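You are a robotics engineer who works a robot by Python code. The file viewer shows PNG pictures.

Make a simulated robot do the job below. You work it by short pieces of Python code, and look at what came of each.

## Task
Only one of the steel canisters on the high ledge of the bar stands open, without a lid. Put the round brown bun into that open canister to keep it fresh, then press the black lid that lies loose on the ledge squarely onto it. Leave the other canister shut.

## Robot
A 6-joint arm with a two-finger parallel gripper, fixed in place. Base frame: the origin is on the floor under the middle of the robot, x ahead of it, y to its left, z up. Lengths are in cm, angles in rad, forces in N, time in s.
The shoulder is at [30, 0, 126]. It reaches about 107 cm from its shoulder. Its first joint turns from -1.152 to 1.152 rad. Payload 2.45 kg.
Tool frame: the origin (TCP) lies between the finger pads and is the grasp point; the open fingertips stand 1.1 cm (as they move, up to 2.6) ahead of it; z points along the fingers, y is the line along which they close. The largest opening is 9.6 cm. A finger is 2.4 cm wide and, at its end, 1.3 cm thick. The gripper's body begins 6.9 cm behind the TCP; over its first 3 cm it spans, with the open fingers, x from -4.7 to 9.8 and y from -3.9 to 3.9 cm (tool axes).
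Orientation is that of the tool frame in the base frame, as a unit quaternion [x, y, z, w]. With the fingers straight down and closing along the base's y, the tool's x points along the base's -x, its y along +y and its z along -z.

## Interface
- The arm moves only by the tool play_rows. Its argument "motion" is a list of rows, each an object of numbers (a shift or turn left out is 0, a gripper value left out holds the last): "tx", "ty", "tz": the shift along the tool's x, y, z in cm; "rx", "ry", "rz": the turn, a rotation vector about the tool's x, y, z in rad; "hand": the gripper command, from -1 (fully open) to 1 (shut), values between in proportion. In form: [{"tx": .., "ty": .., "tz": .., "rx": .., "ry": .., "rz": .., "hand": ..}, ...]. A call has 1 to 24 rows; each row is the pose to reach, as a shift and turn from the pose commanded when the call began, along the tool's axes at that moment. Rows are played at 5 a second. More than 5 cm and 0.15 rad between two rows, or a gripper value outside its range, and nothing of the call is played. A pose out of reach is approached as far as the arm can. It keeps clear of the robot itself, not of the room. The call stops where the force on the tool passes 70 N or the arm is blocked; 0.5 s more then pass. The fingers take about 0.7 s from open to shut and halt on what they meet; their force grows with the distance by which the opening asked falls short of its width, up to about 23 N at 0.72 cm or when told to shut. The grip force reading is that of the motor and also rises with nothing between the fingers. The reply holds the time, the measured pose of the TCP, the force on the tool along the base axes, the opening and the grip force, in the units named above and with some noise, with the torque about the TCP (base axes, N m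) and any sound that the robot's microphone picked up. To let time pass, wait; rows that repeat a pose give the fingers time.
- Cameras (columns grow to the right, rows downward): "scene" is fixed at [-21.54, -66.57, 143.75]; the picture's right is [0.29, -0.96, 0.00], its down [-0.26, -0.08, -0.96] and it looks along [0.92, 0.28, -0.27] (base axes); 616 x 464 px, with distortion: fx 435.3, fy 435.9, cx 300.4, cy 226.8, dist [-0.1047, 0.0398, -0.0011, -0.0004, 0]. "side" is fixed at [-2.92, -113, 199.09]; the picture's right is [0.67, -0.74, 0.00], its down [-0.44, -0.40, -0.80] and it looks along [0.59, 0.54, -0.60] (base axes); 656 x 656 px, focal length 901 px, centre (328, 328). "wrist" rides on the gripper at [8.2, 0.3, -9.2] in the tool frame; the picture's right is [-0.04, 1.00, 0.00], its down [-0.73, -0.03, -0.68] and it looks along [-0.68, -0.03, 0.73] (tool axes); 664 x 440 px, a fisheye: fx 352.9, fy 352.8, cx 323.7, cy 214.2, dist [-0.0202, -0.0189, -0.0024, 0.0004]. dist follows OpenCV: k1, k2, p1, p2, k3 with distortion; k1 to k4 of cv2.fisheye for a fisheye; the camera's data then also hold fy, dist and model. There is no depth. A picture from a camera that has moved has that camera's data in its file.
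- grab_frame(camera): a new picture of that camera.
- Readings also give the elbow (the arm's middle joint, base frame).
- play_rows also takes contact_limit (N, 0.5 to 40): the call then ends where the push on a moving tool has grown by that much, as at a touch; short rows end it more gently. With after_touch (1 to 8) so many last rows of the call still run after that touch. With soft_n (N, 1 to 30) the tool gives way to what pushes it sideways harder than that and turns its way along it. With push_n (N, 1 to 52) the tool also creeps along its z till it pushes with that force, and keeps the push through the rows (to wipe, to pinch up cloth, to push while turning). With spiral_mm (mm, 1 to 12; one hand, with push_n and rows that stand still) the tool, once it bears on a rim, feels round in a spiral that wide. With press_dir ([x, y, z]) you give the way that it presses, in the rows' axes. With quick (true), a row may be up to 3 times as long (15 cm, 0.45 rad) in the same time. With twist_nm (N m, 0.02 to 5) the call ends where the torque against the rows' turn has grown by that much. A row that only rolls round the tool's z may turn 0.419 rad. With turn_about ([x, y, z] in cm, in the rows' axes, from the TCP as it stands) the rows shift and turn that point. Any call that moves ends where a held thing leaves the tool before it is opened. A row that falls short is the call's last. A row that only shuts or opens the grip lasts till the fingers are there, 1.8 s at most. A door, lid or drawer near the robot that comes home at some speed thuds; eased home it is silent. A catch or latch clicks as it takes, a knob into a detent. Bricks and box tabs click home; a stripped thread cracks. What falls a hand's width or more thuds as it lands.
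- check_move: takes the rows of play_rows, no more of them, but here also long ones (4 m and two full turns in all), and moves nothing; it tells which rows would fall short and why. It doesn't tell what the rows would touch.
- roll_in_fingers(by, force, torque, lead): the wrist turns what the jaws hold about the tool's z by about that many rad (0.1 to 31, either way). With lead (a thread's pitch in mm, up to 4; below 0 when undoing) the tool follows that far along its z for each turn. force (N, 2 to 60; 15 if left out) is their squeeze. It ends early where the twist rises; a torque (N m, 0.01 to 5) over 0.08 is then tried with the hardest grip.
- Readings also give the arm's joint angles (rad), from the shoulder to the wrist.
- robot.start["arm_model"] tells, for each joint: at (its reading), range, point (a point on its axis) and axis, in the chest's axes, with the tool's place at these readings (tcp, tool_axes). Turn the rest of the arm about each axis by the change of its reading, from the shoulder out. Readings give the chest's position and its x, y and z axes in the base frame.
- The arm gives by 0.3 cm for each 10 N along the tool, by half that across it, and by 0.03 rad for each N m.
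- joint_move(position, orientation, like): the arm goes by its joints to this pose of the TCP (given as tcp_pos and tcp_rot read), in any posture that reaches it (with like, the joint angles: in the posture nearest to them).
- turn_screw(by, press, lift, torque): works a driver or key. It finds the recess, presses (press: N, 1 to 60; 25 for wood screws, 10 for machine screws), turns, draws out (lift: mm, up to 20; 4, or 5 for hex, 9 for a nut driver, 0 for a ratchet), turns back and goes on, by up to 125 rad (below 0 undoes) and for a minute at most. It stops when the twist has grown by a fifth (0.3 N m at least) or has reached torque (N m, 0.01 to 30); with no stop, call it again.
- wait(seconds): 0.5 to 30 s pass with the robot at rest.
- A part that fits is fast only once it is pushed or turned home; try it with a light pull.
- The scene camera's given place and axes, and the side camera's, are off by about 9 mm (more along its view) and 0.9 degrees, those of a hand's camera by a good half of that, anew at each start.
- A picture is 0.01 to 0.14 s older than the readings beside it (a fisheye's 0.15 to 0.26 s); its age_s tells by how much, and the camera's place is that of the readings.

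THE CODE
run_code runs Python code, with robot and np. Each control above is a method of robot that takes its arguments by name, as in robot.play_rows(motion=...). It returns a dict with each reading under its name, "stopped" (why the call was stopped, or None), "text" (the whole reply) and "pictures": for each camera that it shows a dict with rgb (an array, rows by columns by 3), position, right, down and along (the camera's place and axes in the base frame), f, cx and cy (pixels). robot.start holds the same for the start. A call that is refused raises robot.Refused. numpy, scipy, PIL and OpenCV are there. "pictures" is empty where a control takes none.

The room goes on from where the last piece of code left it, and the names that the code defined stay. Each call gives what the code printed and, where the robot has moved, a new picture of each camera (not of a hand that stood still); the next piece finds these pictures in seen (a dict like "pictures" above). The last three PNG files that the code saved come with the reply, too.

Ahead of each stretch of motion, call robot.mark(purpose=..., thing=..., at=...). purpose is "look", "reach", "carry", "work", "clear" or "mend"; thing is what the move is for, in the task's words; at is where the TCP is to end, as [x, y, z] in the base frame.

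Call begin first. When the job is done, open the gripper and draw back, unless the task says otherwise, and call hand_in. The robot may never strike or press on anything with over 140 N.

Request:
begin()

```text
The code runs in /workdir/runs/start0.
time_s: 0.0
tcp_pos: [60.41, 10.07, 67.44]
tcp_rot: [0.0, 1.0, 0.0, 0.0]
wrist_force: [0.0, 0.3, -0.2]
ft_torque: [0.0, -0.01, -0.02]
width: 9.61
gripper_force: 0.0
joint angles: [-0.319, -0.251, 0.0, 2.126, 0.0, -1.873, 0.321]
elbow: [23.21, -2.09, 82.0]
chest position: [30.24, -0.03, 125.91]
chest axes: [[1.0, 0.0, -0.0016], [0.0, 1.0, -0.0002], [0.0016, 0.0002, 1.0]]
at 0 s; pictures: scene, wrist, side
```

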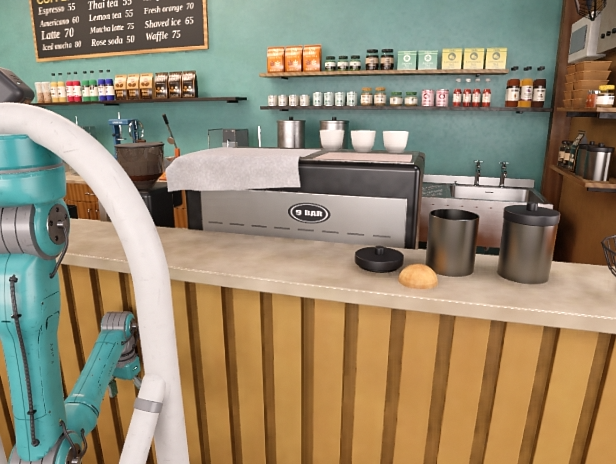

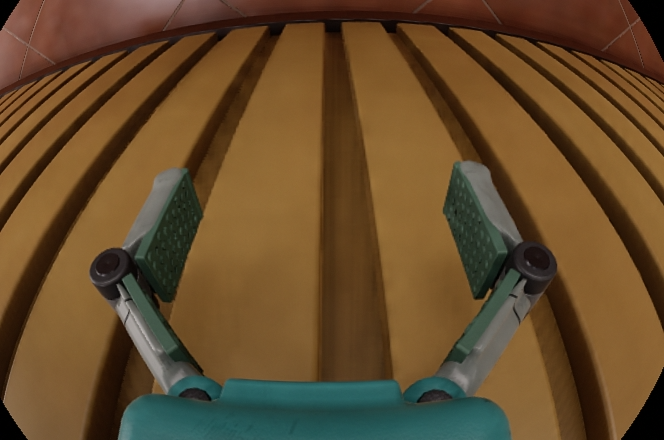

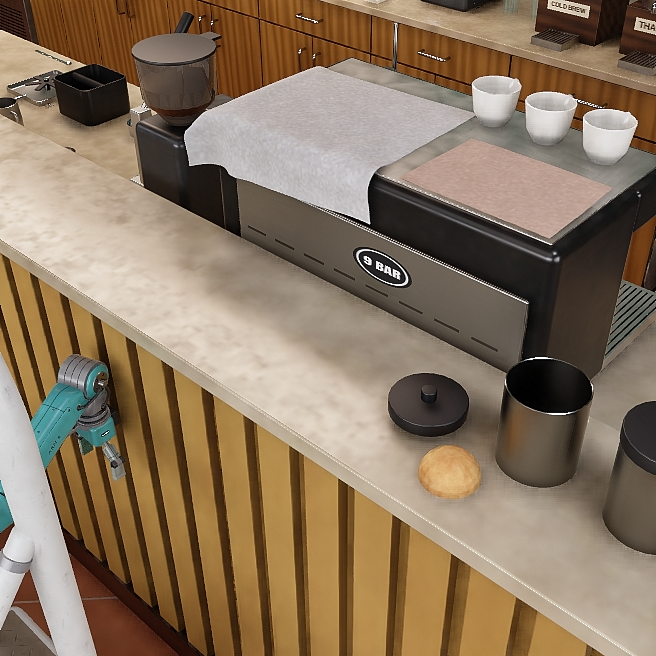

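```python
import json
s=robot.start
print(s.keys())
print(s['text'])
print(json.dumps(s['arm_model'],default=str,indent=0))
for k,p in s['pictures'].items():
    print(k,{a:(b if a!='rgb' else b.shape) for a,b in p.items()})
from PIL import Image
def crop(p,box,z,name):
    im=Image.fromarray(p['rgb']).crop(box)
    im=im.resize((im.width*z,im.height*z),Image.BICUBIC); im.save(name)
crop(s['pictures']['scene'],(340,185,580,325),5,'a.png')
crop(s['pictures']['side'],(370,330,656,580),4,'b.png')
print([m for m in dir(robot) if not m.startswith('_')])
```

```text
dict_keys(['stopped', 'text', 'time_s', 'tcp_pos', 'tcp_rot', 'wrist_force', 'ft_torque', 'width', 'gripper_force', 'joint angles', 'elbow', 'chest position', 'chest axes', 'pictures', 'arm_model'])
time_s: 0.0
tcp_pos: [60.41, 10.07, 67.44]
tcp_rot: [0.0, 1.0, 0.0, 0.0]
wrist_force: [0.0, 0.3, -0.2]
ft_torque: [0.0, -0.01, -0.02]
width: 9.61
gripper_force: 0.0
joint angles: [-0.319, -0.251, 0.0, 2.126, 0.0, -1.873, 0.321]
elbow: [23.21, -2.09, 82.0]
chest position: [30.24, -0.03, 125.91]
chest axes: [[1.0, 0.0, -0.0016], [0.0, 1.0, -0.0002], [0.0016, 0.0002, 1.0]]
{
"at": [
-0.32009,
-0.2508,
0.0,
2.12511,
0.0,
-1.87326,
0.32062
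],
"range": [
[
-1.11701,
1.11701
],
[
-1.46608,
2.16421
],
[
0.0,
0.0
],
[
0.03491,
2.56563
],
[
-2.86234,
2.86234
],
[
-2.00713,
2.00713
],
[
-3.00197,
3.00197
]
],
"point": [
[
-0.21,
-0.02,
10.08
],
[
-0.2,
-0.02,
0.08
],
[
-3.32,
-1.06,
-12.86
],
[
-6.84,
-2.24,
-44.07
],
[
5.77,
1.94,
-44.2
],
[
30.07,
10.0,
-36.13
],
[
30.09,
10.01,
-43.13
]
],
"axis": [
[
0.0016,
0.0002,
-1.0
],
[
0.3147,
-0.9492,
0.0003
],
[
0.0,
0.0,
0.0
],
[
0.3147,
-0.9492,
0.0003
],
[
0.9053,
0.3003,
0.3004
],
[
0.3147,
-0.9492,
0.0004
],
[
0.0026,
0.0005,
-1.0
]
],
"slides": [
false,
false,
false,
false,
false,
false,
false
],
"tcp": [
30.13,
10.01,
-58.29
],
"tool_axes": [
[
-1.0,
0.0004,
-0.0026
],
[
0.0004,
1.0,
0.0005
],
[
0.0026,
0.0005,
-1.0
]
]
}
scene {'position': array([-21.54, -66.57, 143.75]), 'right': array([ 0.2916, -0.9566,  0.    ]), 'down': array([-0.2594, -0.0791, -0.9625]), 'along': array([ 0.9207,  0.2806, -0.2712]), 'f': 435.3, 'cx': 300.4, 'cy': 226.8, 'fy': 435.9, 'dist': array([-0.1047,  0.0398, -0.0011, -0.0004,  0.    ]), 'model': 'radial', 'age_s': 0.043, 'rgb': (464, 616, 3)}
wrist {'position': array([52.06, 10.32, 76.59]), 'right': array([0.0408, 0.9992, 0.0012]), 'down': array([ 0.7335, -0.0308,  0.6789]), 'along': array([ 0.6784, -0.0268, -0.7342]), 'f': 352.9, 'cx': 323.7, 'cy': 214.2, 'fy': 352.8, 'dist': array([-0.0202, -0.0189, -0.0024,  0.0004]), 'model': 'fisheye', 'age_s': 0.239, 'rgb': (440, 664, 3)}
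side {'position': array([  -2.92, -113.  ,  199.09]), 'right': array([ 0.6698, -0.7425,  0.    ]), 'down': array([-0.4448, -0.4012, -0.8007]), 'along': array([ 0.5946,  0.5363, -0.599 ]), 'f': 901.2, 'cx': 328.0, 'cy': 328.0, 'age_s': 0.042, 'rgb': (656, 656, 3)}
['Refused', 'start']
at 0 s; pictures: a.png, b.png
```

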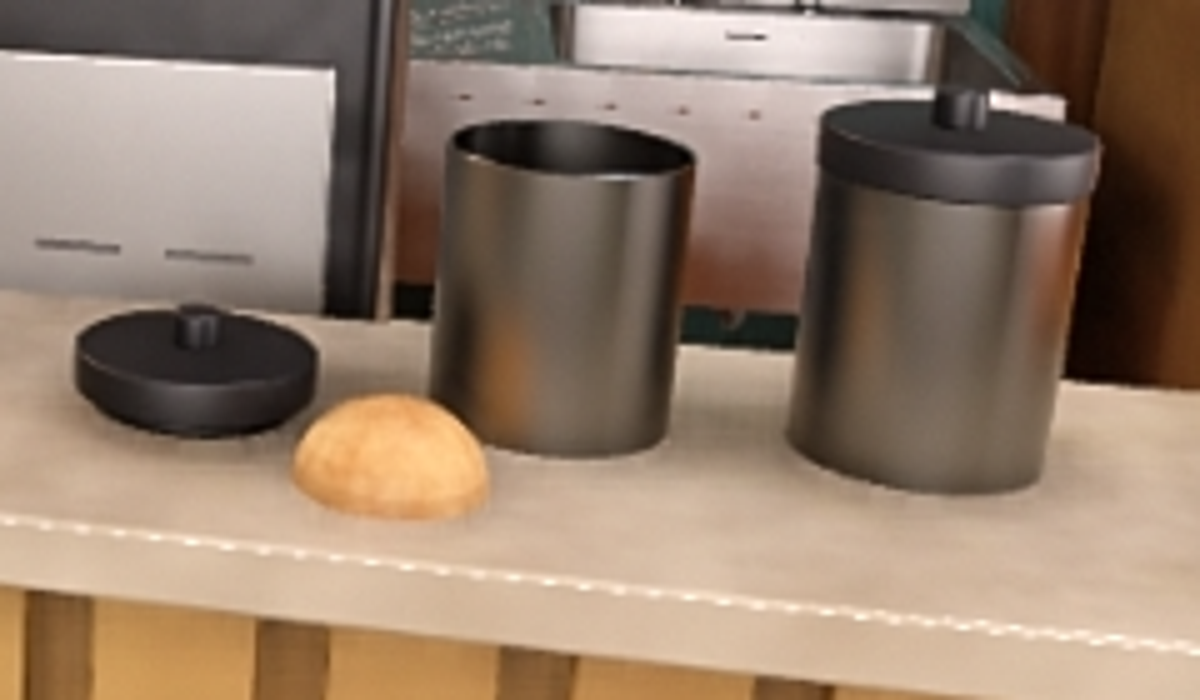

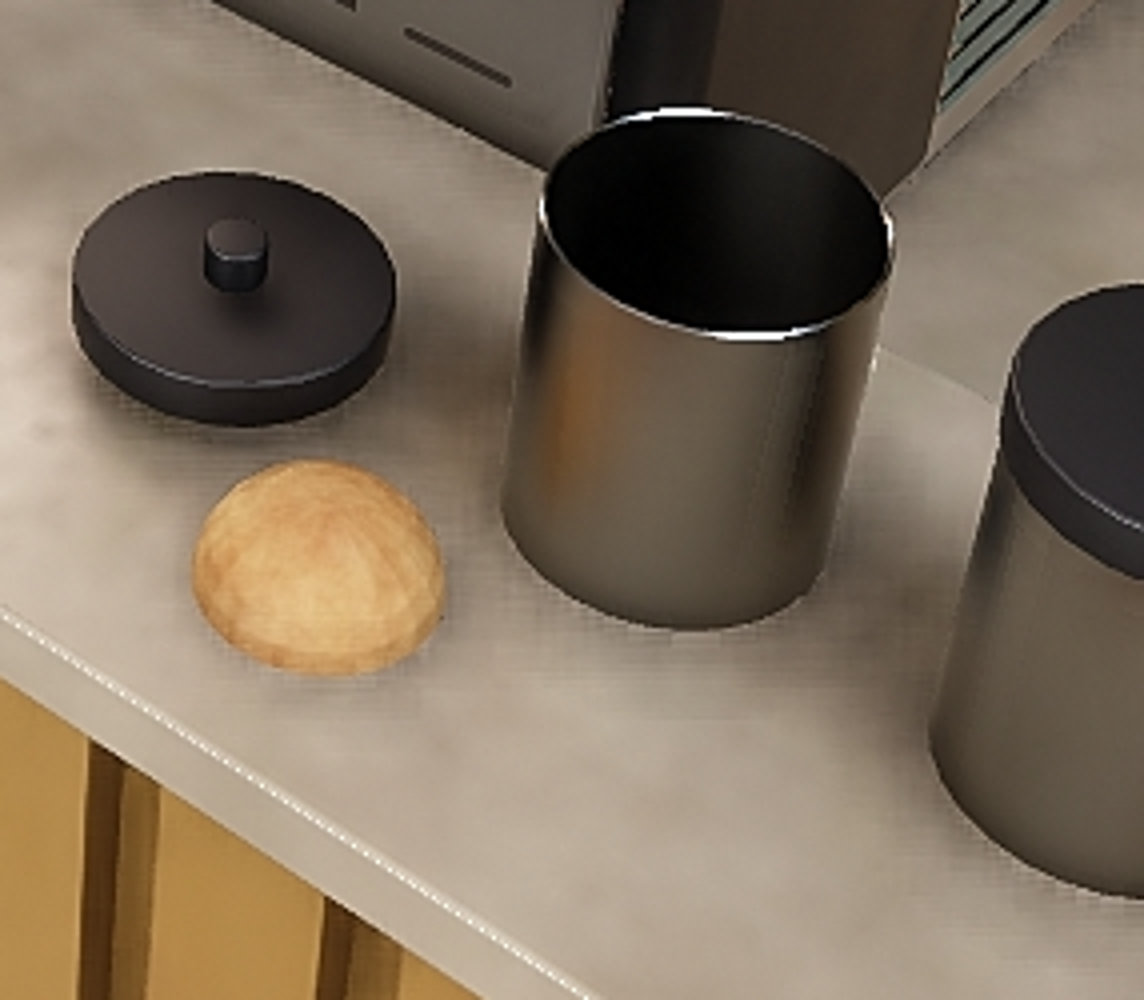

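```python
import cv2
from scipy.spatial.transform import Rotation as Rot
from scipy.optimize import least_squares
np.set_printoptions(precision=3,suppress=True,linewidth=150)
def K(p): return np.array([[p['f'],0,p['cx']],[0,p.get('fy',p['f']),p['cy']],[0,0,1.]])
def Rc(p): return np.array([p['right'],p['down'],p['along']],float)
def ray(p,uv):
    uv=np.array(uv,float).reshape(-1,1,2)
    if p.get('model')=='fisheye': n=cv2.fisheye.undistortPoints(uv,K(p),np.array(p['dist'],float))
    else: n=cv2.undistortPoints(uv,K(p),np.array(p.get('dist',np.zeros(5)),float))
    n=n.reshape(-1,2); d=np.c_[n,np.ones(len(n))]@Rc(p)
    return np.squeeze(d/np.linalg.norm(d,axis=1)[:,None])
def proj(p,X):
    X=(np.array(X,float).reshape(-1,3)-p['position'])@Rc(p).T
    if p.get('model')=='fisheye': uv,_=cv2.fisheye.projectPoints(X.reshape(-1,1,3),np.zeros(3),np.zeros(3),K(p),np.array(p['dist'],float))
    else: uv,_=cv2.projectPoints(X,np.zeros(3),np.zeros(3),K(p),np.array(p.get('dist',np.zeros(5)),float))
    return np.squeeze(uv.reshape(-1,2))
def tri(obs):
    A=np.zeros((3,3));b=np.zeros(3)
    for p,uv in obs:
        d=ray(p,uv);M=np.eye(3)-np.outer(d,d);A+=M;b+=M@p['position']
    X=np.linalg.solve(A,b)
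    return X,[np.linalg.norm(np.cross(X-p['position'],ray(p,uv))) for p,uv in obs]
def onz(p,uv,z):
    d=ray(p,uv).reshape(-1,3);return np.squeeze(p['position']+d*((z-p['position'][2])/d[:,2])[:,None])
S0=s['pictures']['scene'];D0=s['pictures']['side'];W0=s['pictures']['wrist']
a=lambda x,y:(340+x/5-.5,185+y/5-.5)
b=lambda x,y:(370+x/4-.5,330+y/4-.5)
for n,u,v in [('knobtop',a(198,311),b(236,238)),('lid top',a(197,347),b(235,277)),('rim',a(572,148),b(716,223)),('bun',a(391,470),b(319,577))]:
    print(n,tri([(S0,u),(D0,v)]))
for z in [104,106,108,110,112]:
    print(z,onz(S0,[a(0,520),a(1200,650),(70,254)],z).round(1).tolist(),onz(D0,[b(0,610),b(590,997),(0,240)],z).round(1).tolist())
print(proj(D0,s['tcp_pos']),proj(S0,s['tcp_pos']))
crop(D0,(30,340,170,500),6,'a.png')
```

```text
knobtop (array([ 84.744, -54.824, 109.184]), [np.float64(0.42875052815689974), np.float64(0.42875052815689757)])
lid top (array([ 84.813, -54.876, 107.216]), [np.float64(0.41344802427009314), np.float64(0.41344802427006155)])
rim (array([ 87.502, -72.499, 118.334]), [np.float64(0.37021784691200077), np.float64(0.37021784691201387)])
bun (array([ 76.054, -65.281, 104.987]), [np.float64(0.2516531008937695), np.float64(0.25165310089376486)])
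104 [[67.1, -48.7, 104.0], [67.5, -98.2, 104.0], [67.3, 28.4, 104.0]] [[68.1, -57.0, 104.0], [67.8, -81.9, 104.0], [69.1, 41.4, 104.0]]
106 [[62.7, -49.6, 106.0], [63.0, -96.6, 106.0], [62.9, 23.6, 106.0]] [[66.6, -58.2, 106.0], [66.3, -82.5, 106.0], [67.5, 38.2, 106.0]]
108 [[58.2, -50.5, 108.0], [58.5, -95.0, 108.0], [58.4, 18.8, 108.0]] [[65.1, -59.3, 108.0], [64.8, -83.2, 108.0], [66.0, 34.9, 108.0]]
110 [[53.8, -51.4, 110.0], [54.0, -93.4, 110.0], [53.9, 14.0, 110.0]] [[63.6, -60.5, 110.0], [63.4, -83.8, 110.0], [64.5, 31.7, 110.0]]
112 [[49.3, -52.3, 112.0], [49.5, -91.8, 112.0], [49.5, 9.3, 112.0]] [[62.1, -61.7, 112.0], [61.9, -84.5, 112.0], [63.0, 28.4, 112.0]]
[ 86.249 465.598] [123.127 392.291]
at 0 s; pictures: a.png
```

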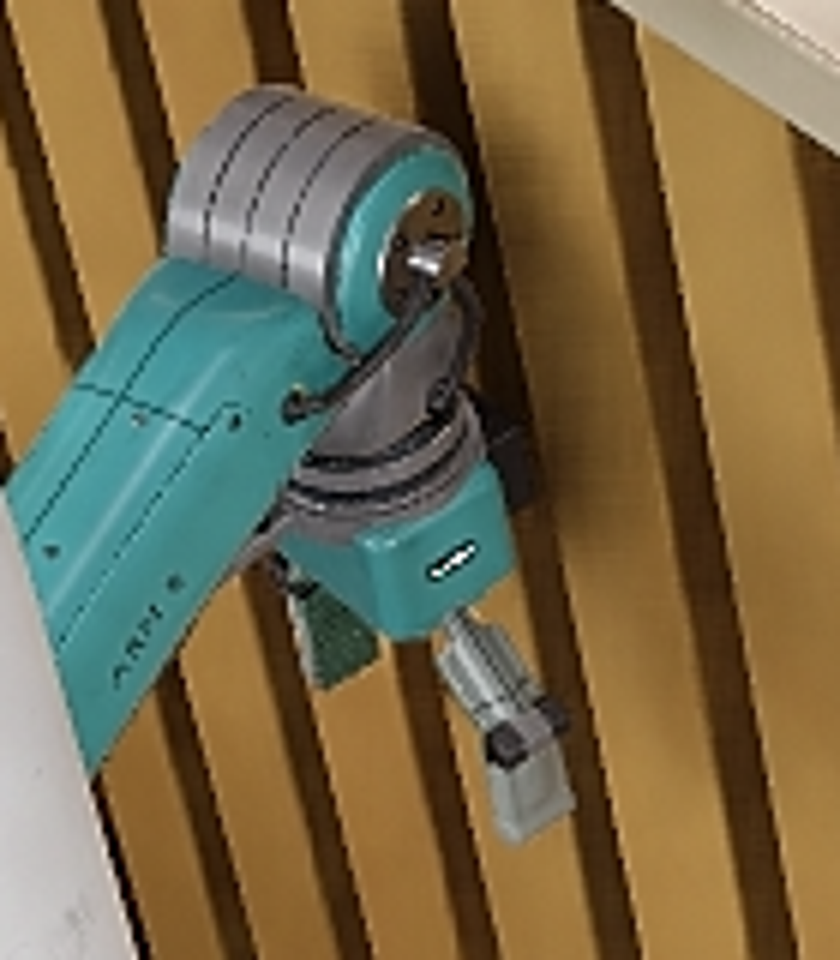

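```python
print(tri([(S0,(148,405)),(D0,(15,563))]))
def circ(P):
    A=np.c_[2*P[:,:2],np.ones(len(P))];c=np.linalg.lstsq(A,(P[:,:2]**2).sum(1),rcond=None)[0]
    r=np.sqrt(c[2]+c[0]**2+c[1]**2);return c[:2],r,np.std(np.linalg.norm(P[:,:2]-c[:2],axis=1))
print('rim',circ(onz(D0,[b(539,205),b(680,108),b(894,238),b(760,340),b(600,296),b(820,143)],118.3)))
print('can base',circ(onz(D0,[b(502,500),b(560,590),b(690,630),b(780,610),b(826,560)],103.5)))
print('lid',circ(onz(D0,[b(72,283),b(230,171),b(397,280),b(245,385)],107.2)))
print('bun',circ(onz(D0,[b(192,570),b(230,645),b(330,677),b(410,655),b(446,590)],104.2)))
print('other',circ(onz(D0,[b(930,745),b(980,830),b(1060,880),b(1140,897)],103.5)),circ(onz(S0,[a(787,435),a(850,475),a(950,492),a(1040,478)],103.5)))
am=s['arm_model'];CH=np.array(s['chest position']);CA=np.array(s['chest axes'])
def fk(q,links=False):
    R=np.eye(3);t=np.zeros(3);pts=[]
    for i in range(7):
        ax=np.array(am['axis'][i]);p=np.array(am['point'][i]);pts.append(CH+CA.T@(R@p+t))
        if np.linalg.norm(ax)<.5: continue
        Ri=Rot.from_rotvec(ax/np.linalg.norm(ax)*(q[i]-am['at'][i])).as_matrix()
        t=t+R@(p-Ri@p);R=R@Ri
    P=CH+CA.T@(R@np.array(am['tcp'])+t);Rt=CA.T@R@np.array(am['tool_axes']).T
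    return (P,Rt,np.array(pts)) if links else (P,Rt)
rg=np.array(am['range']);idx=[0,1,3,4,5,6]
def ik(P,R,q0):
    def f(x):
        q=np.zeros(7);q[idx]=x;p,r=fk(q);return np.r_[p-P,30*Rot.from_matrix(r@R.T).as_rotvec()]
    o=least_squares(f,np.clip(np.array(q0)[idx],rg[idx,0]+1e-3,rg[idx,1]-1e-3),bounds=(rg[idx,0],rg[idx,1]))
    q=np.zeros(7);q[idx]=o.x;return q,np.linalg.norm(o.fun)
def ori(az,tilt,roll=0):
    # fingers down, leaned outward along azimuth az by tilt; roll 0: camera on the robot's side
    return (Rot.from_euler('z',az)*Rot.from_euler('y',-tilt)*Rot.from_quat([0,1,0,0])*Rot.from_euler('z',roll)).as_matrix()
q0=np.array(s['joint angles']);print(fk(q0))
azf=lambda P:np.arctan2(P[1],P[0]-30)
for P in [(76,-65.3,106),(84.8,-54.8,108.5),(87.5,-72.5,116),(87.5,-72.5,122),(87.5,-72.5,126)]:
    for t in [0,15,20,25,30,35,45]:
        q,e=ik(np.array(P),ori(azf(P),np.radians(t)),[.9,1,0,1.2,0,-1.5,0]);print(P,t,q,round(e,2))
```

```text
(array([ 28.588, -24.609,  95.666]), [np.float64(0.07901675100683143), np.float64(0.07901675100681593)])
rim (array([ 88.022, -71.967]), np.float64(6.1074971711022945), np.float64(0.0643765368170721))
can base (array([ 88.803, -71.789]), np.float64(5.983619138779693), np.float64(0.029684097916064606))
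lid (array([ 85.224, -54.234]), np.float64(6.254868252775142), np.float64(0.017358983974464944))
bun (array([ 76.661, -64.737]), np.float64(4.560650450219233), np.float64(0.022953263200837293))
other (array([ 88.419, -89.478]), np.float64(5.808788330729529), np.float64(0.012989582022223101)) (array([ 89.739, -90.955]), np.float64(6.11783446376507), np.float64(0.07768962528458506))
(array([60.294,  9.938, 67.598]), array([[-1.   ,  0.002,  0.002],
       [ 0.002,  1.   ,  0.001],
       [-0.002,  0.001, -1.   ]]))
(76, -65.3, 106) 0 [ 0.957  1.229  0.     0.779  0.    -2.007  0.   ] 1.05
(76, -65.3, 106) 15 [ 0.957  1.03   0.     1.196  0.    -1.964  0.   ] 0.0
(76, -65.3, 106) 20 [ 0.957  0.982  0.     1.284  0.    -1.917  0.   ] 0.0
(76, -65.3, 106) 25 [ 0.957  0.935  0.     1.364  0.    -1.863  0.   ] 0.0
(76, -65.3, 106) 30 [ 0.957  0.889  0.     1.436  0.    -1.802  0.   ] 0.0
(76, -65.3, 106) 35 [ 0.957  0.844  0.     1.5    0.    -1.734  0.   ] 0.0
(76, -65.3, 106) 45 [ 0.957  0.756  0.     1.608  0.    -1.579  0.   ] 0.0
(84.8, -54.8, 108.5) 0 [ 0.785  1.282  0.     0.716  0.    -2.007  0.   ] 3.92
(84.8, -54.8, 108.5) 15 [ 0.785  1.017  0.     1.279  0.    -2.007  0.   ] 1.52
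(84.8, -54.8, 108.5) 20 [ 0.785  0.971  0.     1.386 -0.    -2.007  0.   ] 0.04
(84.8, -54.8, 108.5) 25 [ 0.785  0.928  0.     1.461 -0.    -1.952  0.   ] 0.0
(84.8, -54.8, 108.5) 30 [ 0.785  0.884  0.     1.53  -0.    -1.89   0.   ] 0.0
(84.8, -54.8, 108.5) 35 [ 0.785  0.841  0.     1.592 -0.    -1.822  0.   ] 0.0
(84.8, -54.8, 108.5) 45 [ 0.785  0.754  0.     1.697 -0.    -1.666  0.   ] 0.0
(87.5, -72.5, 116) 0 [ 0.9    1.612  0.     0.196  0.    -1.666  0.   ] 7.15
(87.5, -72.5, 116) 15 [ 0.9    1.608  0.     0.196  0.    -1.493  0.   ] 2.5
(87.5, -72.5, 116) 20 [ 0.9    1.605  0.     0.196  0.    -1.432  0.   ] 0.96
(87.5, -72.5, 116) 25 [ 0.9    1.48   0.     0.449  0.    -1.493  0.   ] 0.0
(87.5, -72.5, 116) 30 [ 0.9    1.363  0.     0.683  0.    -1.522  0.   ] 0.0
(87.5, -72.5, 116) 35 [ 0.9    1.282  0.     0.832  0.    -1.503  0.   ] 0.0
(87.5, -72.5, 116) 45 [ 0.9    1.157  0.     1.04   0.    -1.412  0.   ] 0.0
(87.5, -72.5, 122) 0 [ 0.9    1.677  0.     0.196  0.    -1.716  0.   ] 7.94
(87.5, -72.5, 122) 15 [ 0.9    1.675  0.     0.196  0.    -1.545  0.   ] 3.28
(87.5, -72.5, 122) 20 [ 0.9    1.673  0.     0.196  0.    -1.486  0.   ] 1.74
(87.5, -72.5, 122) 25 [ 0.9    1.67   0.     0.196  0.    -1.425  0.   ] 0.21
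(87.5, -72.5, 122) 30 [ 0.9    1.48   0.     0.586  0.    -1.542  0.   ] 0.0
(87.5, -72.5, 122) 35 [ 0.9    1.387  0.     0.765  0.    -1.541  0.   ] 0.0
(87.5, -72.5, 122) 45 [ 0.9    1.253  0.     1.     0.    -1.467  0.   ] 0.0
(87.5, -72.5, 126) 0 [ 0.9    1.72   0.     0.196  0.    -1.745  0.   ] 8.65
(87.5, -72.5, 126) 15 [ 0.9    1.72   0.     0.196  0.    -1.575  0.   ] 3.98
(87.5, -72.5, 126) 20 [ 0.9    1.718  0.     0.196  0.    -1.517  0.   ] 2.44
(87.5, -72.5, 126) 25 [ 0.9    1.715  0.     0.196  0.    -1.457  0.   ] 0.9
(87.5, -72.5, 126) 30 [ 0.9    1.583  0.     0.466  0.    -1.526  0.   ] 0.0
(87.5, -72.5, 126) 35 [ 0.9    1.469  0.     0.693  0.    -1.551  0.   ] 0.0
(87.5, -72.5, 126) 45 [ 0.9    1.324  0.     0.956  0.    -1.494  0.   ] 0.0
at 0 s; pictures: none, as the robot has not moved
```

```python
print(onz(W0,[(332,11),(180,28),(500,24),(60,62),(610,53)],0))
def avg(cam,n=8):
    ps=[]
    for i in range(n):
        r=robot.grab_frame(camera=cam);ps.append(r['pictures'][cam])
    p=dict(ps[-1]);p['rgb']=np.mean([x['rgb'].astype(float) for x in ps],0).round().astype(np.uint8)
    for k in ['position','right','down','along']: p[k]=np.mean([x[k] for x in ps],0)
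    return p
S0=avg('scene');D0=avg('side')
r=robot.grab_frame(camera='wrist');print(r['text'])
crop(S0,(0,180,200,464),4,'a.png')
crop(D0,(400,425,500,515),10,'b.png')
crop(S0,(345,235,445,300),10,'c.png')
P,R,pts=fk(q0,True);print(pts);print(proj(S0,pts));print(proj(D0,pts))
```

```text
[[ 64.877  11.634   0.   ]
 [ 64.74  -22.301   0.   ]
 [ 65.176  50.327   0.   ]
 [ 64.258 -60.921   0.   ]
 [ 65.173  89.528   0.   ]]
taken
[[ 30.046  -0.048 135.99 ]
 [ 30.04   -0.05  125.99 ]
 [ 26.896  -1.09  113.056]
 [ 23.319  -2.274  81.853]
 [ 35.933   1.892  81.711]
 [ 60.25    9.925  89.758]
 [ 60.265   9.936  82.758]]
[[  3.964 158.301]
 [ 14.134 217.446]
 [ 16.417 295.706]
 [ 38.769 458.196]
 [ 72.016 411.344]
 [112.146 321.061]
 [115.665 344.514]]
[[-143.981  255.768]
 [-121.21   317.493]
 [-112.022  402.776]
 [ -73.166  562.457]
 [ -16.622  505.933]
 [  66.874  382.008]
 [  73.23   409.805]]
at 0 s; pictures: a.png, b.png, c.png
```

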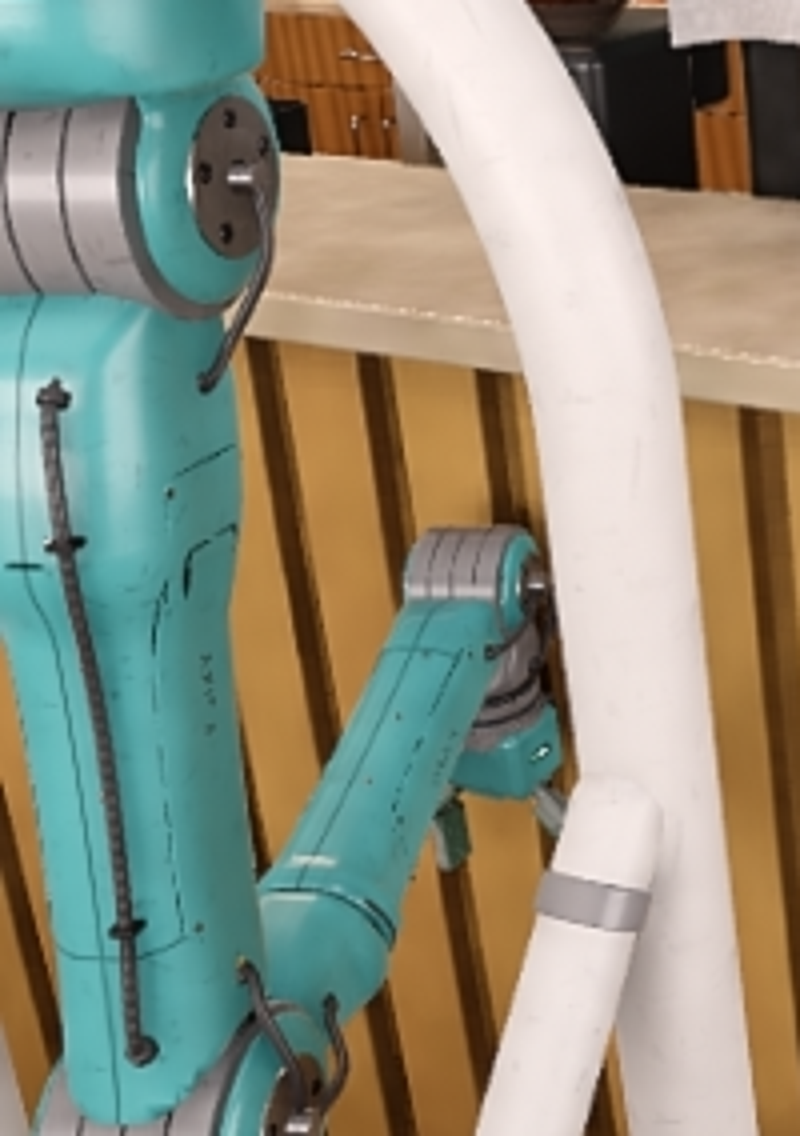

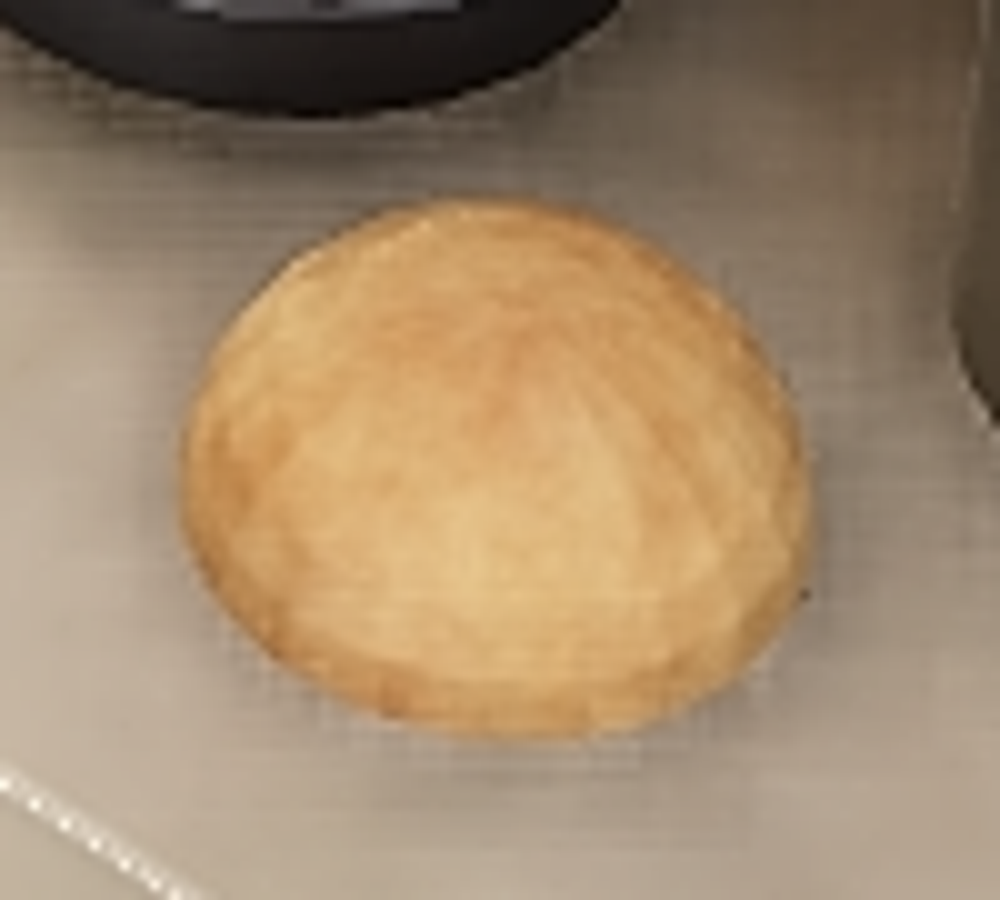

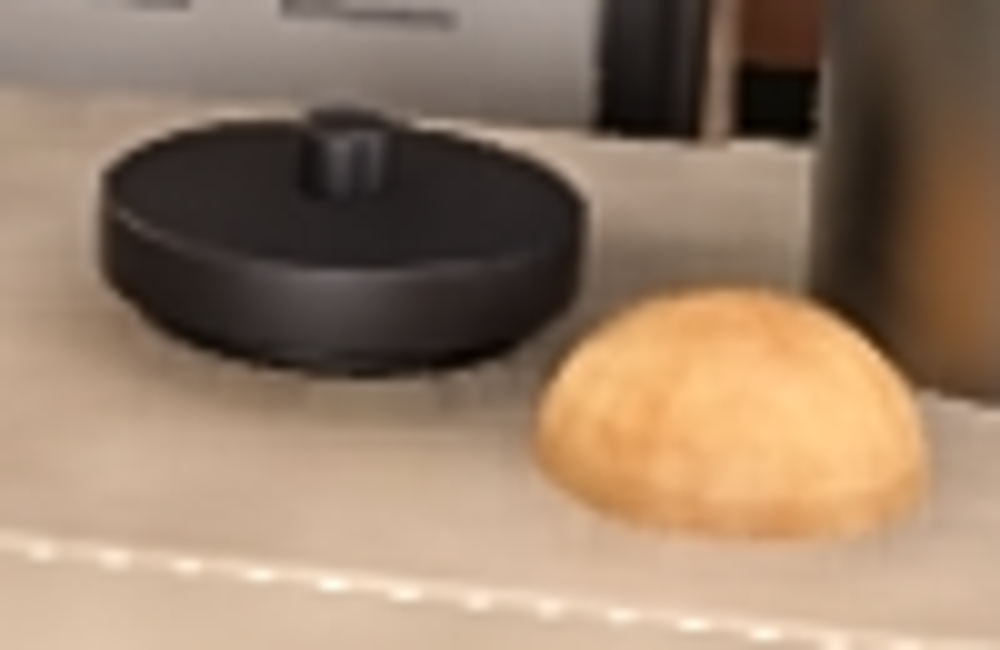

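```python
def onx(p,uv,x):
    d=ray(p,uv).reshape(-1,3);return np.squeeze(p['position']+d*((x-p['position'][0])/d[:,0])[:,None])
from scipy.ndimage import map_coordinates,gaussian_filter1d
from scipy.signal import find_peaks
def edges_y(p,x,z,y0,y1):
    ys=np.arange(y0,y1,.05);uv=proj(p,np.c_[ys*0+x,ys,ys*0+z])
    g=map_coordinates(p['rgb'].astype(float).mean(2),[uv[:,1],uv[:,0]],order=1)
    d=gaussian_filter1d(np.log(g+5),2,order=1)
    return ys[find_peaks(d,height=.02,distance=60)[0]],ys[find_peaks(-d,height=.02,distance=60)[0]]
print(edges_y(W0,66,45,-20,40));print(edges_y(S0,66,85,-90,-10));print(edges_y(D0,66,90,-60,-10))
def corr(p,x):
    q=dict(p);R=Rot.from_rotvec(x[3:6]).as_matrix()
    q['position']=p['position']+x[:3]
    for k in ['right','down','along']: q[k]=R@p[k]
    return q
pairs=[(a(198,311),b(236,238)),(a(197,347),b(235,277)),(a(572,148),b(716,223))]
def res(x):
    S=corr(S0,x[:6]);D=corr(D0,x[6:12]);ex,ez=x[12:14]
    r=[x[:3]/.7,x[3:6]/.01,x[6:9]/.7,x[9:12]/.01]
    r+=[(proj(S,pts[5]+[.1,.1,-.15])-(117,323.2))/1,(proj(D,pts[5]+[.1,.1,-.15])-(82.8,377.8))/1.5,(proj(D,[60.41,10.07,66.3])-(103.5,464.5))/1.5]
    for u,v in pairs: r.append([tri([(S,u),(D,v)])[1][0]/.08])
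    r.append((onz(S,[a(0,520),a(1200,650),(70,254)],ez)[:,0]-ex)/.5)
    r.append((onz(D,[b(0,610),b(590,997),(0,240)],ez)[:,0]-ex)/.2)
    return np.concatenate(r)
o=least_squares(res,np.r_[np.zeros(12),68,103.5]);print(o.x,o.cost)
print(np.sqrt(np.diag(np.linalg.inv(o.jac.T@o.jac))))
S1=corr(S0,o.x[:6]);D1=corr(D0,o.x[6:12])
for u,v in pairs+[(a(391,470),b(319,577)),((148,405),(15,563))]: print(tri([(S1,u),(D1,v)]))
```

```text
(array([-19.45,  -8.65,   2.25,  12.5 ,  23.25,  33.55]), array([-11.6 ,  -0.9 ,   9.55,  20.1 ,  30.75]))
(array([-83.9 , -70.85, -60.55, -50.25, -39.95, -29.85, -19.65]), array([-84.3 , -74.05, -63.7 , -53.55, -40.65, -32.95, -20.55, -12.45]))
(array([-53.  , -43.05, -33.1 , -23.25, -13.45]), array([-56.  , -46.  , -36.05, -25.95, -16.15]))
[ -0.053   0.385   0.095   0.003  -0.003   0.007  -0.21    0.033   0.04    0.003   0.009   0.012  64.875 105.522] 2.543368821699302
[0.617 0.61  0.585 0.003 0.006 0.005 0.625 0.614 0.65  0.003 0.005 0.003 0.534 0.497]
(array([ 81.451, -54.214, 110.489]), [np.float64(0.046481580169527026), np.float64(0.046481580169533646)])
(array([ 81.477, -54.271, 108.592]), [np.float64(0.022385565037718685), np.float64(0.022385565037708208)])
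(array([ 84.732, -71.419, 119.175]), [np.float64(0.04552585574462667), np.float64(0.045525855744651594)])
(array([ 73.171, -64.45 , 106.294]), [np.float64(0.18562515721602232), np.float64(0.18562515721602832)])
(array([ 25.481, -26.284,  98.767]), [np.float64(0.21880560534296878), np.float64(0.2188056053429556)])
at 0 s; pictures: none, as the robot has not moved
```

```python
from scipy.interpolate import BSpline
from scipy.spatial.transform import Slerp
SP=np.array([[0,5.5,0,1.8],[0,-5.5,0,1.8],[0,6.3,-3,2],[0,-6.3,-3,2],[-2,2,-8.5,3.6],[-2,-2,-8.5,3.6],[8,2,-8.7,3],[8,-2,-8.7,3],[0,0,-14,4.5],[0,0,-22.2,4.2]])
def clear(q):
    P,R,pt=fk(q,True)
    C=np.vstack([P+SP[:,:3]@R.T,[pt[4]+(pt[5]-pt[4])*u for u in (0,.3,.6)],pt[3]]);rr=np.r_[SP[:,3],5,4.5,4.5,6.5]
    dx=64.5-C[:,0];dz=C[:,2]-105.5
    return np.where((dx>0)&(dz>0),np.hypot(dx,dz),np.maximum(dx,dz))-rr
bun=np.array([73.2,-64.5,107]);AZ=-1.18
out=np.array([np.cos(AZ),np.sin(AZ),0])
Ppre=bun-7*out+[0,0,9];Rpre=ori(AZ,np.radians(38))
qpre,e=ik(Ppre,Rpre,[.9,1,0,1.5,0,-1.9,0]);print(qpre,e,clear(qpre))
qg,e=ik(bun,ori(AZ,np.radians(25)),qpre);print(qg,e,clear(qg),fk(qg,True)[2])
for P,t in [((81.5,-54.2,111.3),32),((81.5,-54.2,111.3),40),((84.7,-71.4,121),25),((84.7,-71.4,124),32)]:
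    q,e=ik(np.array(P),ori(azf(P),np.radians(t)),qpre);print(P,t,q,e,clear(q),fk(q,True)[2][3:5])
```

```text
[ 0.909  0.848  0.     1.827 -0.186 -2.007  0.134] 0.6085917804491382 [ 8.468  8.461 10.604 10.6   14.539 14.536  9.018  9.016 16.664 23.348  2.428  7.065 13.546  5.781]
[ 0.954  0.911  0.     1.449 -0.102 -1.932  0.17 ] 1.4836565968214177e-13 [-0.3   -0.3    2.219  2.219  6.449  6.449  3.004  3.004  9.688 17.42   1.333  4.12   9.459  6.148] [[ 30.046  -0.048 135.99 ]
 [ 30.042  -0.043 125.99 ]
 [ 36.149  -8.65  117.812]
 [ 51.852 -30.783 101.956]
 [ 58.691 -40.422 108.024]
 [ 69.633 -55.837 127.082]
 [ 70.766 -58.573 120.739]]
(81.5, -54.2, 111.3) 32 [ 0.811  0.869  0.     1.651 -0.    -1.962  0.   ] 2.275774846056662e-14 [ 4.     4.     6.344  6.344 10.468 10.468  5.939  5.939 13.173 20.427 -1.678  4.809 11.358  2.72 ] [[ 55.28  -26.605 100.383]
 [ 62.649 -34.361 108.259]]
(81.5, -54.2, 111.3) 40 [ 0.811  0.801  0.     1.742 -0.    -1.845  0.   ] 1.5862671874970618e-10 [ 4.     4.     6.098  6.098  9.997  9.997  4.322  4.322 12.025 18.606 -1.722  2.745  9.399  3.968] [[ 54.032 -25.292  97.969]
 [ 61.275 -32.915 106.089]]
(84.7, -71.4, 121) 25 [ 0.917  1.436  0.     0.682  0.    -1.681  0.   ] 6.760012312884064e-14 [13.7   13.7   16.219 16.219 20.449 20.449 17.004 17.004 23.688 31.42  16.618 21.307 25.497 13.449] [[ 57.198 -35.498 124.065]
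 [ 65.061 -45.763 127.118]]
(84.7, -71.4, 124) 32 [ 0.917  1.383  0.     0.85   0.    -1.675  0.   ] 2.5239502629236736e-11 [16.7   16.7   19.044 19.044 23.168 23.168 18.639 18.639 25.873 33.127 15.762 21.221 26.179 11.337] [[ 57.1   -35.37  121.73 ]
 [ 64.694 -45.284 126.262]]
at 0 s; pictures: none, as the robot has not moved
```

```python
def pose(r): return np.array(r['tcp_pos'],float),Rot.from_quat(r['tcp_rot']).as_matrix()
P0,R0=pose(s)
WT=dict(W0);WT['position']=R0.T@(W0['position']-P0)
for k in ['right','down','along']: WT[k]=R0.T@W0[k]
print(WT['position'])
print(onx(WT,[(110,267),(535,261),(90,270),(557,262),(188,168),(456,163),(160,174),(486,167),(134,257),(507,255)],1.2))
def clear(q):
    P,R,pt=fk(q,True)
    C=np.vstack([P+SP[:,:3]@R.T,[pt[4]+(pt[5]-pt[4])*u for u in (0,.12,.25,.5,.75)],[pt[3]+(pt[4]-pt[3])*u for u in (0,.4,.6,.8)]]);rr=np.r_[SP[:,3],[3.6]*5,6.3,4.2,4,3.8]
    dx=64.5-C[:,0];dz=C[:,2]-105.5
    return np.where((dx>0)&(dz>0),np.hypot(dx,dz),np.maximum(dx,dz))-rr
for AZ in [-1.2,-1.3,-1.4]:
  out=np.array([np.cos(AZ),np.sin(AZ),0])
  for P,t in [(bun,22),(bun,28),(bun-5*out+[0,0,7.5],35),(bun+[0,0,16],38)]:
    q,e=ik(P,ori(AZ,np.radians(t)),qpre);print(AZ,P,t,q,round(e,2),clear(q)[10:].min().round(1))
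for AZ in [-.5,-.3,0,.2]:
  for P,t in [((81.5,-54.2,111.3),25),((81.5,-54.2,111.3),32),((79,-54,117),32),((82,-58,125),32)]:
    q,e=ik(np.array(P),ori(AZ,np.radians(t)),qpre);print(AZ,P,t,q,round(e,2),clear(q)[10:].min().round(1))
```

```text
[ 8.35  0.25 -9.15]
[[ 1.2   -6.557 -3.488]
 [ 1.2    6.046 -3.67 ]
 [ 1.2   -7.35  -3.651]
 [ 1.2    6.846 -3.799]
 [ 1.2   -5.259  1.446]
 [ 1.2    4.87   1.157]
 [ 1.2   -6.421  1.188]
 [ 1.2    6.041  0.912]
 [ 1.2   -5.782 -3.06 ]
 [ 1.2    5.174 -3.354]]
-1.2 [ 73.2 -64.5 107. ] 22 [ 0.955  0.938  0.     1.404 -0.099 -1.967  0.19 ] 0.0 2.8
-1.2 [ 73.2 -64.5 107. ] 28 [ 0.947  0.886  0.     1.488 -0.124 -1.896  0.184] 0.0 2.6
-1.2 [ 71.388 -59.84  114.5  ] 35 [ 0.917  0.876  0.     1.732 -0.178 -2.007  0.158] 0.14 3.6
-1.2 [ 73.2 -64.5 123. ] 38 [ 0.935  1.072  0.     1.547 -0.176 -1.967  0.143] 0.0 4.2
-1.3 [ 73.2 -64.5 107. ] 22 [ 0.943  0.943  0.     1.394 -0.142 -1.971  0.277] 0.0 2.4
-1.3 [ 73.2 -64.5 107. ] 28 [ 0.933  0.892  0.     1.475 -0.179 -1.901  0.269] 0.0 2.0
-1.3 [ 71.863 -59.682 114.5  ] 35 [ 0.889  0.884  0.     1.712 -0.257 -2.007  0.231] 0.19 2.7
-1.3 [ 73.2 -64.5 123. ] 38 [ 0.915  1.078  0.     1.53  -0.254 -1.97   0.209] 0.0 3.5
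-1.4 [ 73.2 -64.5 107. ] 22 [ 0.933  0.949  0.     1.38  -0.185 -1.976  0.364] 0.0 2.0
-1.4 [ 73.2 -64.5 107. ] 28 [ 0.919  0.9    0.     1.458 -0.232 -1.908  0.354] 0.0 1.4
-1.4 [ 72.35  -59.573 114.5  ] 35 [ 0.864  0.894  0.     1.684 -0.331 -2.007  0.307] 0.27 1.8
-1.4 [ 73.2 -64.5 123. ] 38 [ 0.896  1.086  0.     1.508 -0.329 -1.974  0.277] 0.0 3.0
-0.5 (81.5, -54.2, 111.3) 25 [ 0.855  0.925  0.     1.534  0.169 -2.007 -0.247] 1.49 0.8
-0.5 (81.5, -54.2, 111.3) 32 [ 0.867  0.879  0.     1.628  0.208 -1.971 -0.233] 0.0 1.1
-0.5 (79, -54, 117) 32 [ 0.898  0.932  0.     1.663  0.242 -2.007 -0.227] 2.23 3.2
-0.5 (82, -58, 125) 32 [ 0.9    1.165  0.     1.404  0.237 -2.007 -0.236] 1.36 4.1
-0.3 (81.5, -54.2, 111.3) 25 [ 0.881  0.937  0.     1.498  0.27  -2.007 -0.41 ] 1.86 1.4
-0.3 (81.5, -54.2, 111.3) 32 [ 0.9    0.896  0.     1.588  0.333 -1.986 -0.387] 0.0 2.0
-0.3 (79, -54, 117) 32 [ 0.932  0.946  0.     1.62   0.377 -2.007 -0.37 ] 2.59 4.1
-0.3 (82, -58, 125) 32 [ 0.93   1.182  0.     1.352  0.366 -2.007 -0.383] 1.62 5.3
0 (81.5, -54.2, 111.3) 25 [ 0.912  0.967  0.     1.412  0.404 -2.007 -0.664] 2.79 2.3
0 (81.5, -54.2, 111.3) 32 [ 0.938  0.932  0.     1.492  0.497 -2.007 -0.628] 0.49 3.0
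0 (79, -54, 117) 32 [ 0.972  0.977  0.     1.522  0.552 -2.007 -0.598] 3.59 5.2
0 (82, -58, 125) 32 [ 0.967  1.228  0.     1.226  0.53  -2.007 -0.624] 2.35 7.3
0.2 (81.5, -54.2, 111.3) 25 [ 0.927  0.998  0.     1.33   0.474 -2.007 -0.844] 3.65 2.8
0.2 (81.5, -54.2, 111.3) 32 [ 0.957  0.962  0.     1.403  0.586 -2.007 -0.801] 1.57 3.3
0.2 (79, -54, 117) 32 [ 0.99   1.006  0.     1.434  0.646 -2.007 -0.762] 4.62 5.8
0.2 (82, -58, 125) 32 [ 0.982  1.278  0.     1.097  0.612 -2.007 -0.805] 3.09 9.1
at 0 s; pictures: none, as the robot has not moved
```

```python
AZ=-1.22;out=np.array([np.cos(AZ),np.sin(AZ),0])
Ppre=bun-5*out+[0,0,8.5];Rpre=ori(AZ,np.radians(39))
qpre,e=ik(Ppre,Rpre,qpre);print(qpre,e,clear(qpre).min())
def spl(C,u,k=3):
    n=len(C);k=min(k,n-1);t=np.r_[[0]*k,np.linspace(0,1,n-k+1),[1]*k];return BSpline(t,np.array(C),k)(u)
U=np.linspace(0,1,41)
def path(x):
    C=np.zeros((7,7));C[0]=q0;C[-1]=qpre;C[1:-1][:,idx]=x.reshape(5,6);return C
c0=clear(q0);c1=clear(qpre);print(c0)
def cost(x):
    Q=spl(path(x),U);F=[fk(q) for q in Q];P=np.array([f[0] for f in F])
    cl=np.array([clear(q) for q in Q])
    need=np.minimum(np.minimum(c0[None]+U[:,None]*25,c1[None]+(1-U[:,None])*10),4.5)
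    return np.r_[np.diff(P,axis=0).ravel()*.3,np.diff(P,2,axis=0).ravel()*3,np.diff(Q,axis=0).ravel()*10,np.diff(Q,2,axis=0).ravel()*60,
      np.maximum(need-cl,0).ravel()*4,np.maximum(Q[:,idx]-(rg[idx,1]-.06),0).ravel()*200,np.maximum(rg[idx,0]+.04-Q[:,idx],0).ravel()*200]
x0=np.array([[0,-.35,2.25,0,-1.9,.3],[.5,-.35,2.4,0,-1.9,.2],[1,-.1,2.45,0,-1.9,.1],[1,.25,2.4,0,-1.9,.1],[1,.65,2.1,0,-1.9,.1]]).ravel()
o=least_squares(cost,x0,max_nfev=25)
Q=spl(path(o.x),np.linspace(0,1,400))
def resample(F,dp=4.6,dr=.13,n=None):
    d=[0]+[max(np.linalg.norm(F[i+1][0]-F[i][0])/dp,Rot.from_matrix(F[i][1].T@F[i+1][1]).magnitude()/dr) for i in range(len(F)-1)]
    d=np.cumsum(d);n=n or int(np.ceil(d[-1]+1))
    w=np.ones(n)
    if n>2: w[0]=.55;w[-1]=.45
    u=np.cumsum(w)/w.sum()*d[-1];u=np.minimum(u,d[-1])
    P=np.array([f[0] for f in F]);sl=Slerp(d,Rot.from_matrix([f[1] for f in F]))
    return [(np.array([np.interp(v,d,P[:,k]) for k in range(3)]),sl(v).as_matrix()) for v in u]
F1=resample([fk(q) for q in Q],4.8,.14);print(len(F1))
def show(F,q):
    for P,R in F:
        q,e=ik(P,R,q);print(P.round(1),q.round(2),round(e,2),clear(q)[:10].min().round(1),clear(q)[10:].min().round(1))
show(F1,q0)
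def rows(F,P0,R0,hand=None):
    o=[]
    for i,(P,R) in enumerate(F):
        t=R0.T@(P-P0);r=Rot.from_matrix(R0.T@R).as_rotvec()
        d=dict(zip(['tx','ty','tz','rx','ry','rz'],map(float,np.r_[t,r])))
        h=hand[i] if isinstance(hand,(list,np.ndarray)) else hand
        if h is not None: d['hand']=float(h)
        o.append(d)
    return o
print(robot.check_move(motion=rows(F1[:24],P0,R0))['text'])
```

```text
[ 0.905  0.865  0.     1.769 -0.213 -1.969  0.164] 1.7588749101242533e-14 3.379751247405784
[ 2.396  2.416  2.2    2.223 -1.382 -1.374  9.219  9.226 -0.267  0.048 24.967 22.049 18.888 12.809  6.73  34.881 31.936 29.613 27.29 ]
22
[59.5  7.6 68.2] [-0.27 -0.28  0.    2.17 -0.02 -1.89  0.29] 0.0 -0.6 7.7
[58.1  3.4 69.6] [-0.18 -0.33  0.    2.23 -0.07 -1.91  0.25] 0.0 0.7 9.3
[56.8 -0.8 71.1] [-0.07 -0.36  0.    2.29 -0.13 -1.92  0.2 ] 0.0 1.9 10.7
[55.6 -5.  72.7] [ 0.04 -0.38  0.    2.35 -0.19 -1.93  0.16] 0.0 2.9 11.9
[54.6 -9.1 74.6] [ 0.16 -0.39  0.    2.39 -0.25 -1.94  0.13] 0.0 3.8 12.7
[ 53.7 -13.2  76.7] [ 0.28 -0.37  0.    2.43 -0.3  -1.95  0.1 ] 0.0 4.5 13.1
[ 53.2 -17.2  79. ] [ 0.39 -0.34  0.    2.46 -0.36 -1.95  0.07] 0.0 5.0 13.2
[ 52.7 -21.1  81.5] [ 0.48 -0.29  0.    2.48 -0.4  -1.95  0.06] 0.0 5.4 13.0
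[ 52.4 -24.9  84.1] [ 0.57 -0.24  0.    2.49 -0.44 -1.95  0.04] 0.0 5.4 12.8
[ 52.  -28.6  86.9] [ 0.65 -0.17  0.    2.5  -0.47 -1.95  0.04] 0.0 5.3 12.5
[ 51.7 -32.2  89.9] [ 0.72 -0.09  0.    2.51 -0.49 -1.94  0.03] 0.0 5.3 12.2
[ 51.4 -35.6  93. ] [ 0.79 -0.01  0.    2.5  -0.51 -1.94  0.03] 0.0 5.4 12.1
[ 51.1 -38.8  96.4] [ 0.84  0.07  0.    2.5  -0.51 -1.94  0.03] 0.0 5.4 12.0
[ 51.1 -41.9  99.8] [ 0.89  0.16  0.    2.48 -0.5  -1.94  0.04] 0.0 5.3 12.2
[ 51.4 -44.9 103.4] [ 0.93  0.26  0.    2.46 -0.49 -1.94  0.05] 0.0 5.0 12.7
[ 52.4 -47.8 106.8] [ 0.96  0.36  0.    2.41 -0.46 -1.94  0.07] 0.0 4.5 12.4
[ 54.3 -50.7 109.9] [ 0.97  0.46  0.    2.34 -0.42 -1.94  0.08] 0.0 4.5 11.7
[ 57.3 -53.4 112.2] [ 0.97  0.56  0.    2.24 -0.38 -1.95  0.1 ] 0.0 4.9 9.9
[ 61.  -55.7 113.6] [ 0.96  0.65  0.    2.12 -0.34 -1.96  0.12] 0.0 5.9 8.0
[ 65.2 -57.6 114.5] [ 0.94  0.74  0.    1.99 -0.29 -1.96  0.14] 0.0 6.5 5.8
[ 69.5 -59.2 115.2] [ 0.91  0.82  0.    1.84 -0.24 -1.97  0.16] 0.0 7.9 3.9
[ 71.5 -59.8 115.5] [ 0.91  0.86  0.    1.77 -0.21 -1.97  0.16] 0.0 8.2 3.4
every row is in reach
at 0 s; pictures: scene, wrist, side
```

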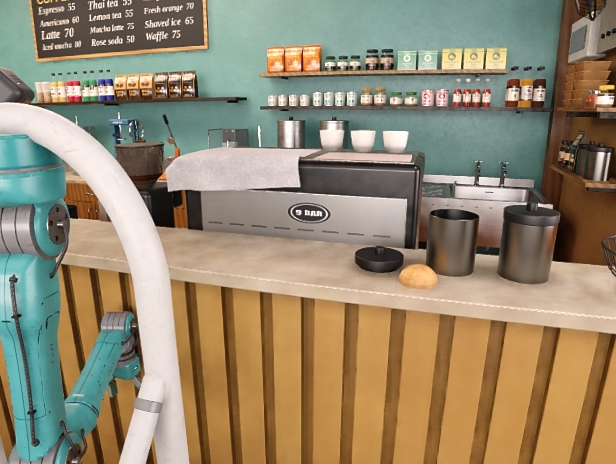

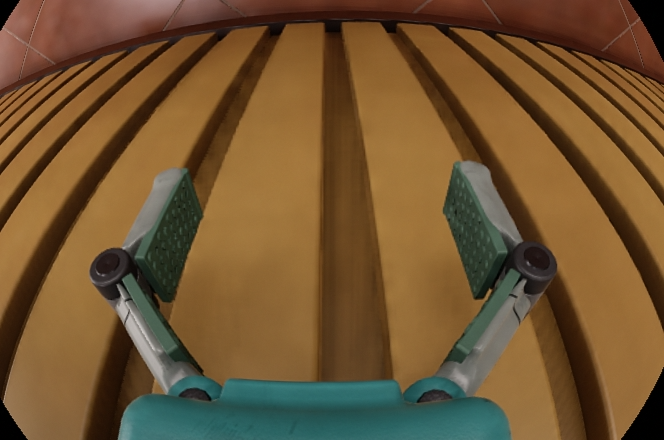

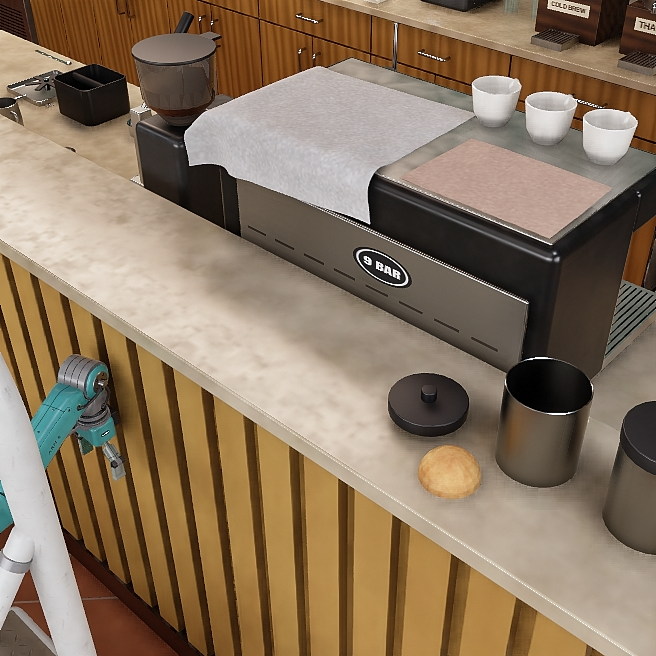

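```python
Fd=[fk(q) for q in Q];L=np.r_[0,np.cumsum(np.linalg.norm(np.diff([f[0] for f in Fd],axis=0),axis=1))]
Fd=[(P+np.array([-2.2,0,0])*(1-np.exp(-l/2.))*np.exp(-(l/22)**2),R) for (P,R),l in zip(Fd,L)]
F1=resample(Fd,4.8,.14);print(len(F1));show(F1[:8],q0)
cmd=[P0,R0];log=[]
def play(F,hand=None,**kw):
    global last
    r=robot.play_rows(motion=rows(F,cmd[0],cmd[1],hand),**kw);print(r['text']);last=r;log.append(r)
    if r['stopped'] is None: cmd[0],cmd[1]=np.array(F[-1][0]),np.array(F[-1][1])
    else: cmd[0],cmd[1]=pose(r)
    return r
c=robot.check_move(motion=rows(F1,P0,R0))['text'];print(c)
if c.startswith('every'):
    robot.mark(purpose='reach',thing='round brown bun',at=[float(v) for v in Ppre])
    play(F1,-1)
    SA,DA,WA=avg('scene'),avg('side'),avg('wrist');rA=last
    crop(WA,(0,0,664,440),2,'a.png');crop(DA,(260,230,560,520),4,'b.png');crop(SA,(280,130,500,310),5,'c.png')
```

```text
22
[58.4  8.3 68.1] [-0.3  -0.3   0.    2.18 -0.02 -1.88  0.31] 0.0 0.5 8.7
[56.4  4.3 69.3] [-0.21 -0.36  0.    2.25 -0.06 -1.89  0.27] 0.0 2.4 11.0
[55.3 -0.1 70.8] [-0.1  -0.4   0.    2.31 -0.12 -1.91  0.22] 0.0 3.4 12.2
[54.5 -4.3 72.4] [ 0.03 -0.41  0.    2.36 -0.17 -1.92  0.17] 0.0 4.1 13.0
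[53.8 -8.6 74.3] [ 0.15 -0.41  0.    2.4  -0.24 -1.93  0.13] 0.0 4.6 13.5
[ 53.3 -12.7  76.4] [ 0.27 -0.39  0.    2.44 -0.3  -1.94  0.1 ] 0.0 5.0 13.7
[ 52.9 -16.8  78.7] [ 0.38 -0.35  0.    2.46 -0.35 -1.94  0.07] 0.0 5.3 13.5
[ 52.6 -20.7  81.2] [ 0.48 -0.3   0.    2.48 -0.4  -1.95  0.06] 0.0 5.5 13.2
every row is in reach
time_s: 5.5
tcp_pos: [71.37, -59.76, 115.66]
tcp_rot: [0.538, 0.774, -0.191, 0.274]
wrist_force: [0.0, 0.0, 0.3]
ft_torque: [-0.02, 0.01, -0.03]
width: 9.61
gripper_force: 0.1
joint angles: [0.908, 0.867, 0.0, 1.777, -0.211, -1.976, 0.159]
elbow: [52.65, -28.75, 100.07]
joints allow a turn about the tool's z of: [2.793, -3.142]
chest position: [30.3, -0.06, 125.96]
chest axes: [[1.0, 0.0, -0.0018], [0.0, 1.0, 0.0008], [0.0018, -0.0008, 1.0]]
at 6 s; pictures: scene, wrist, side, a.png, b.png, c.png
```

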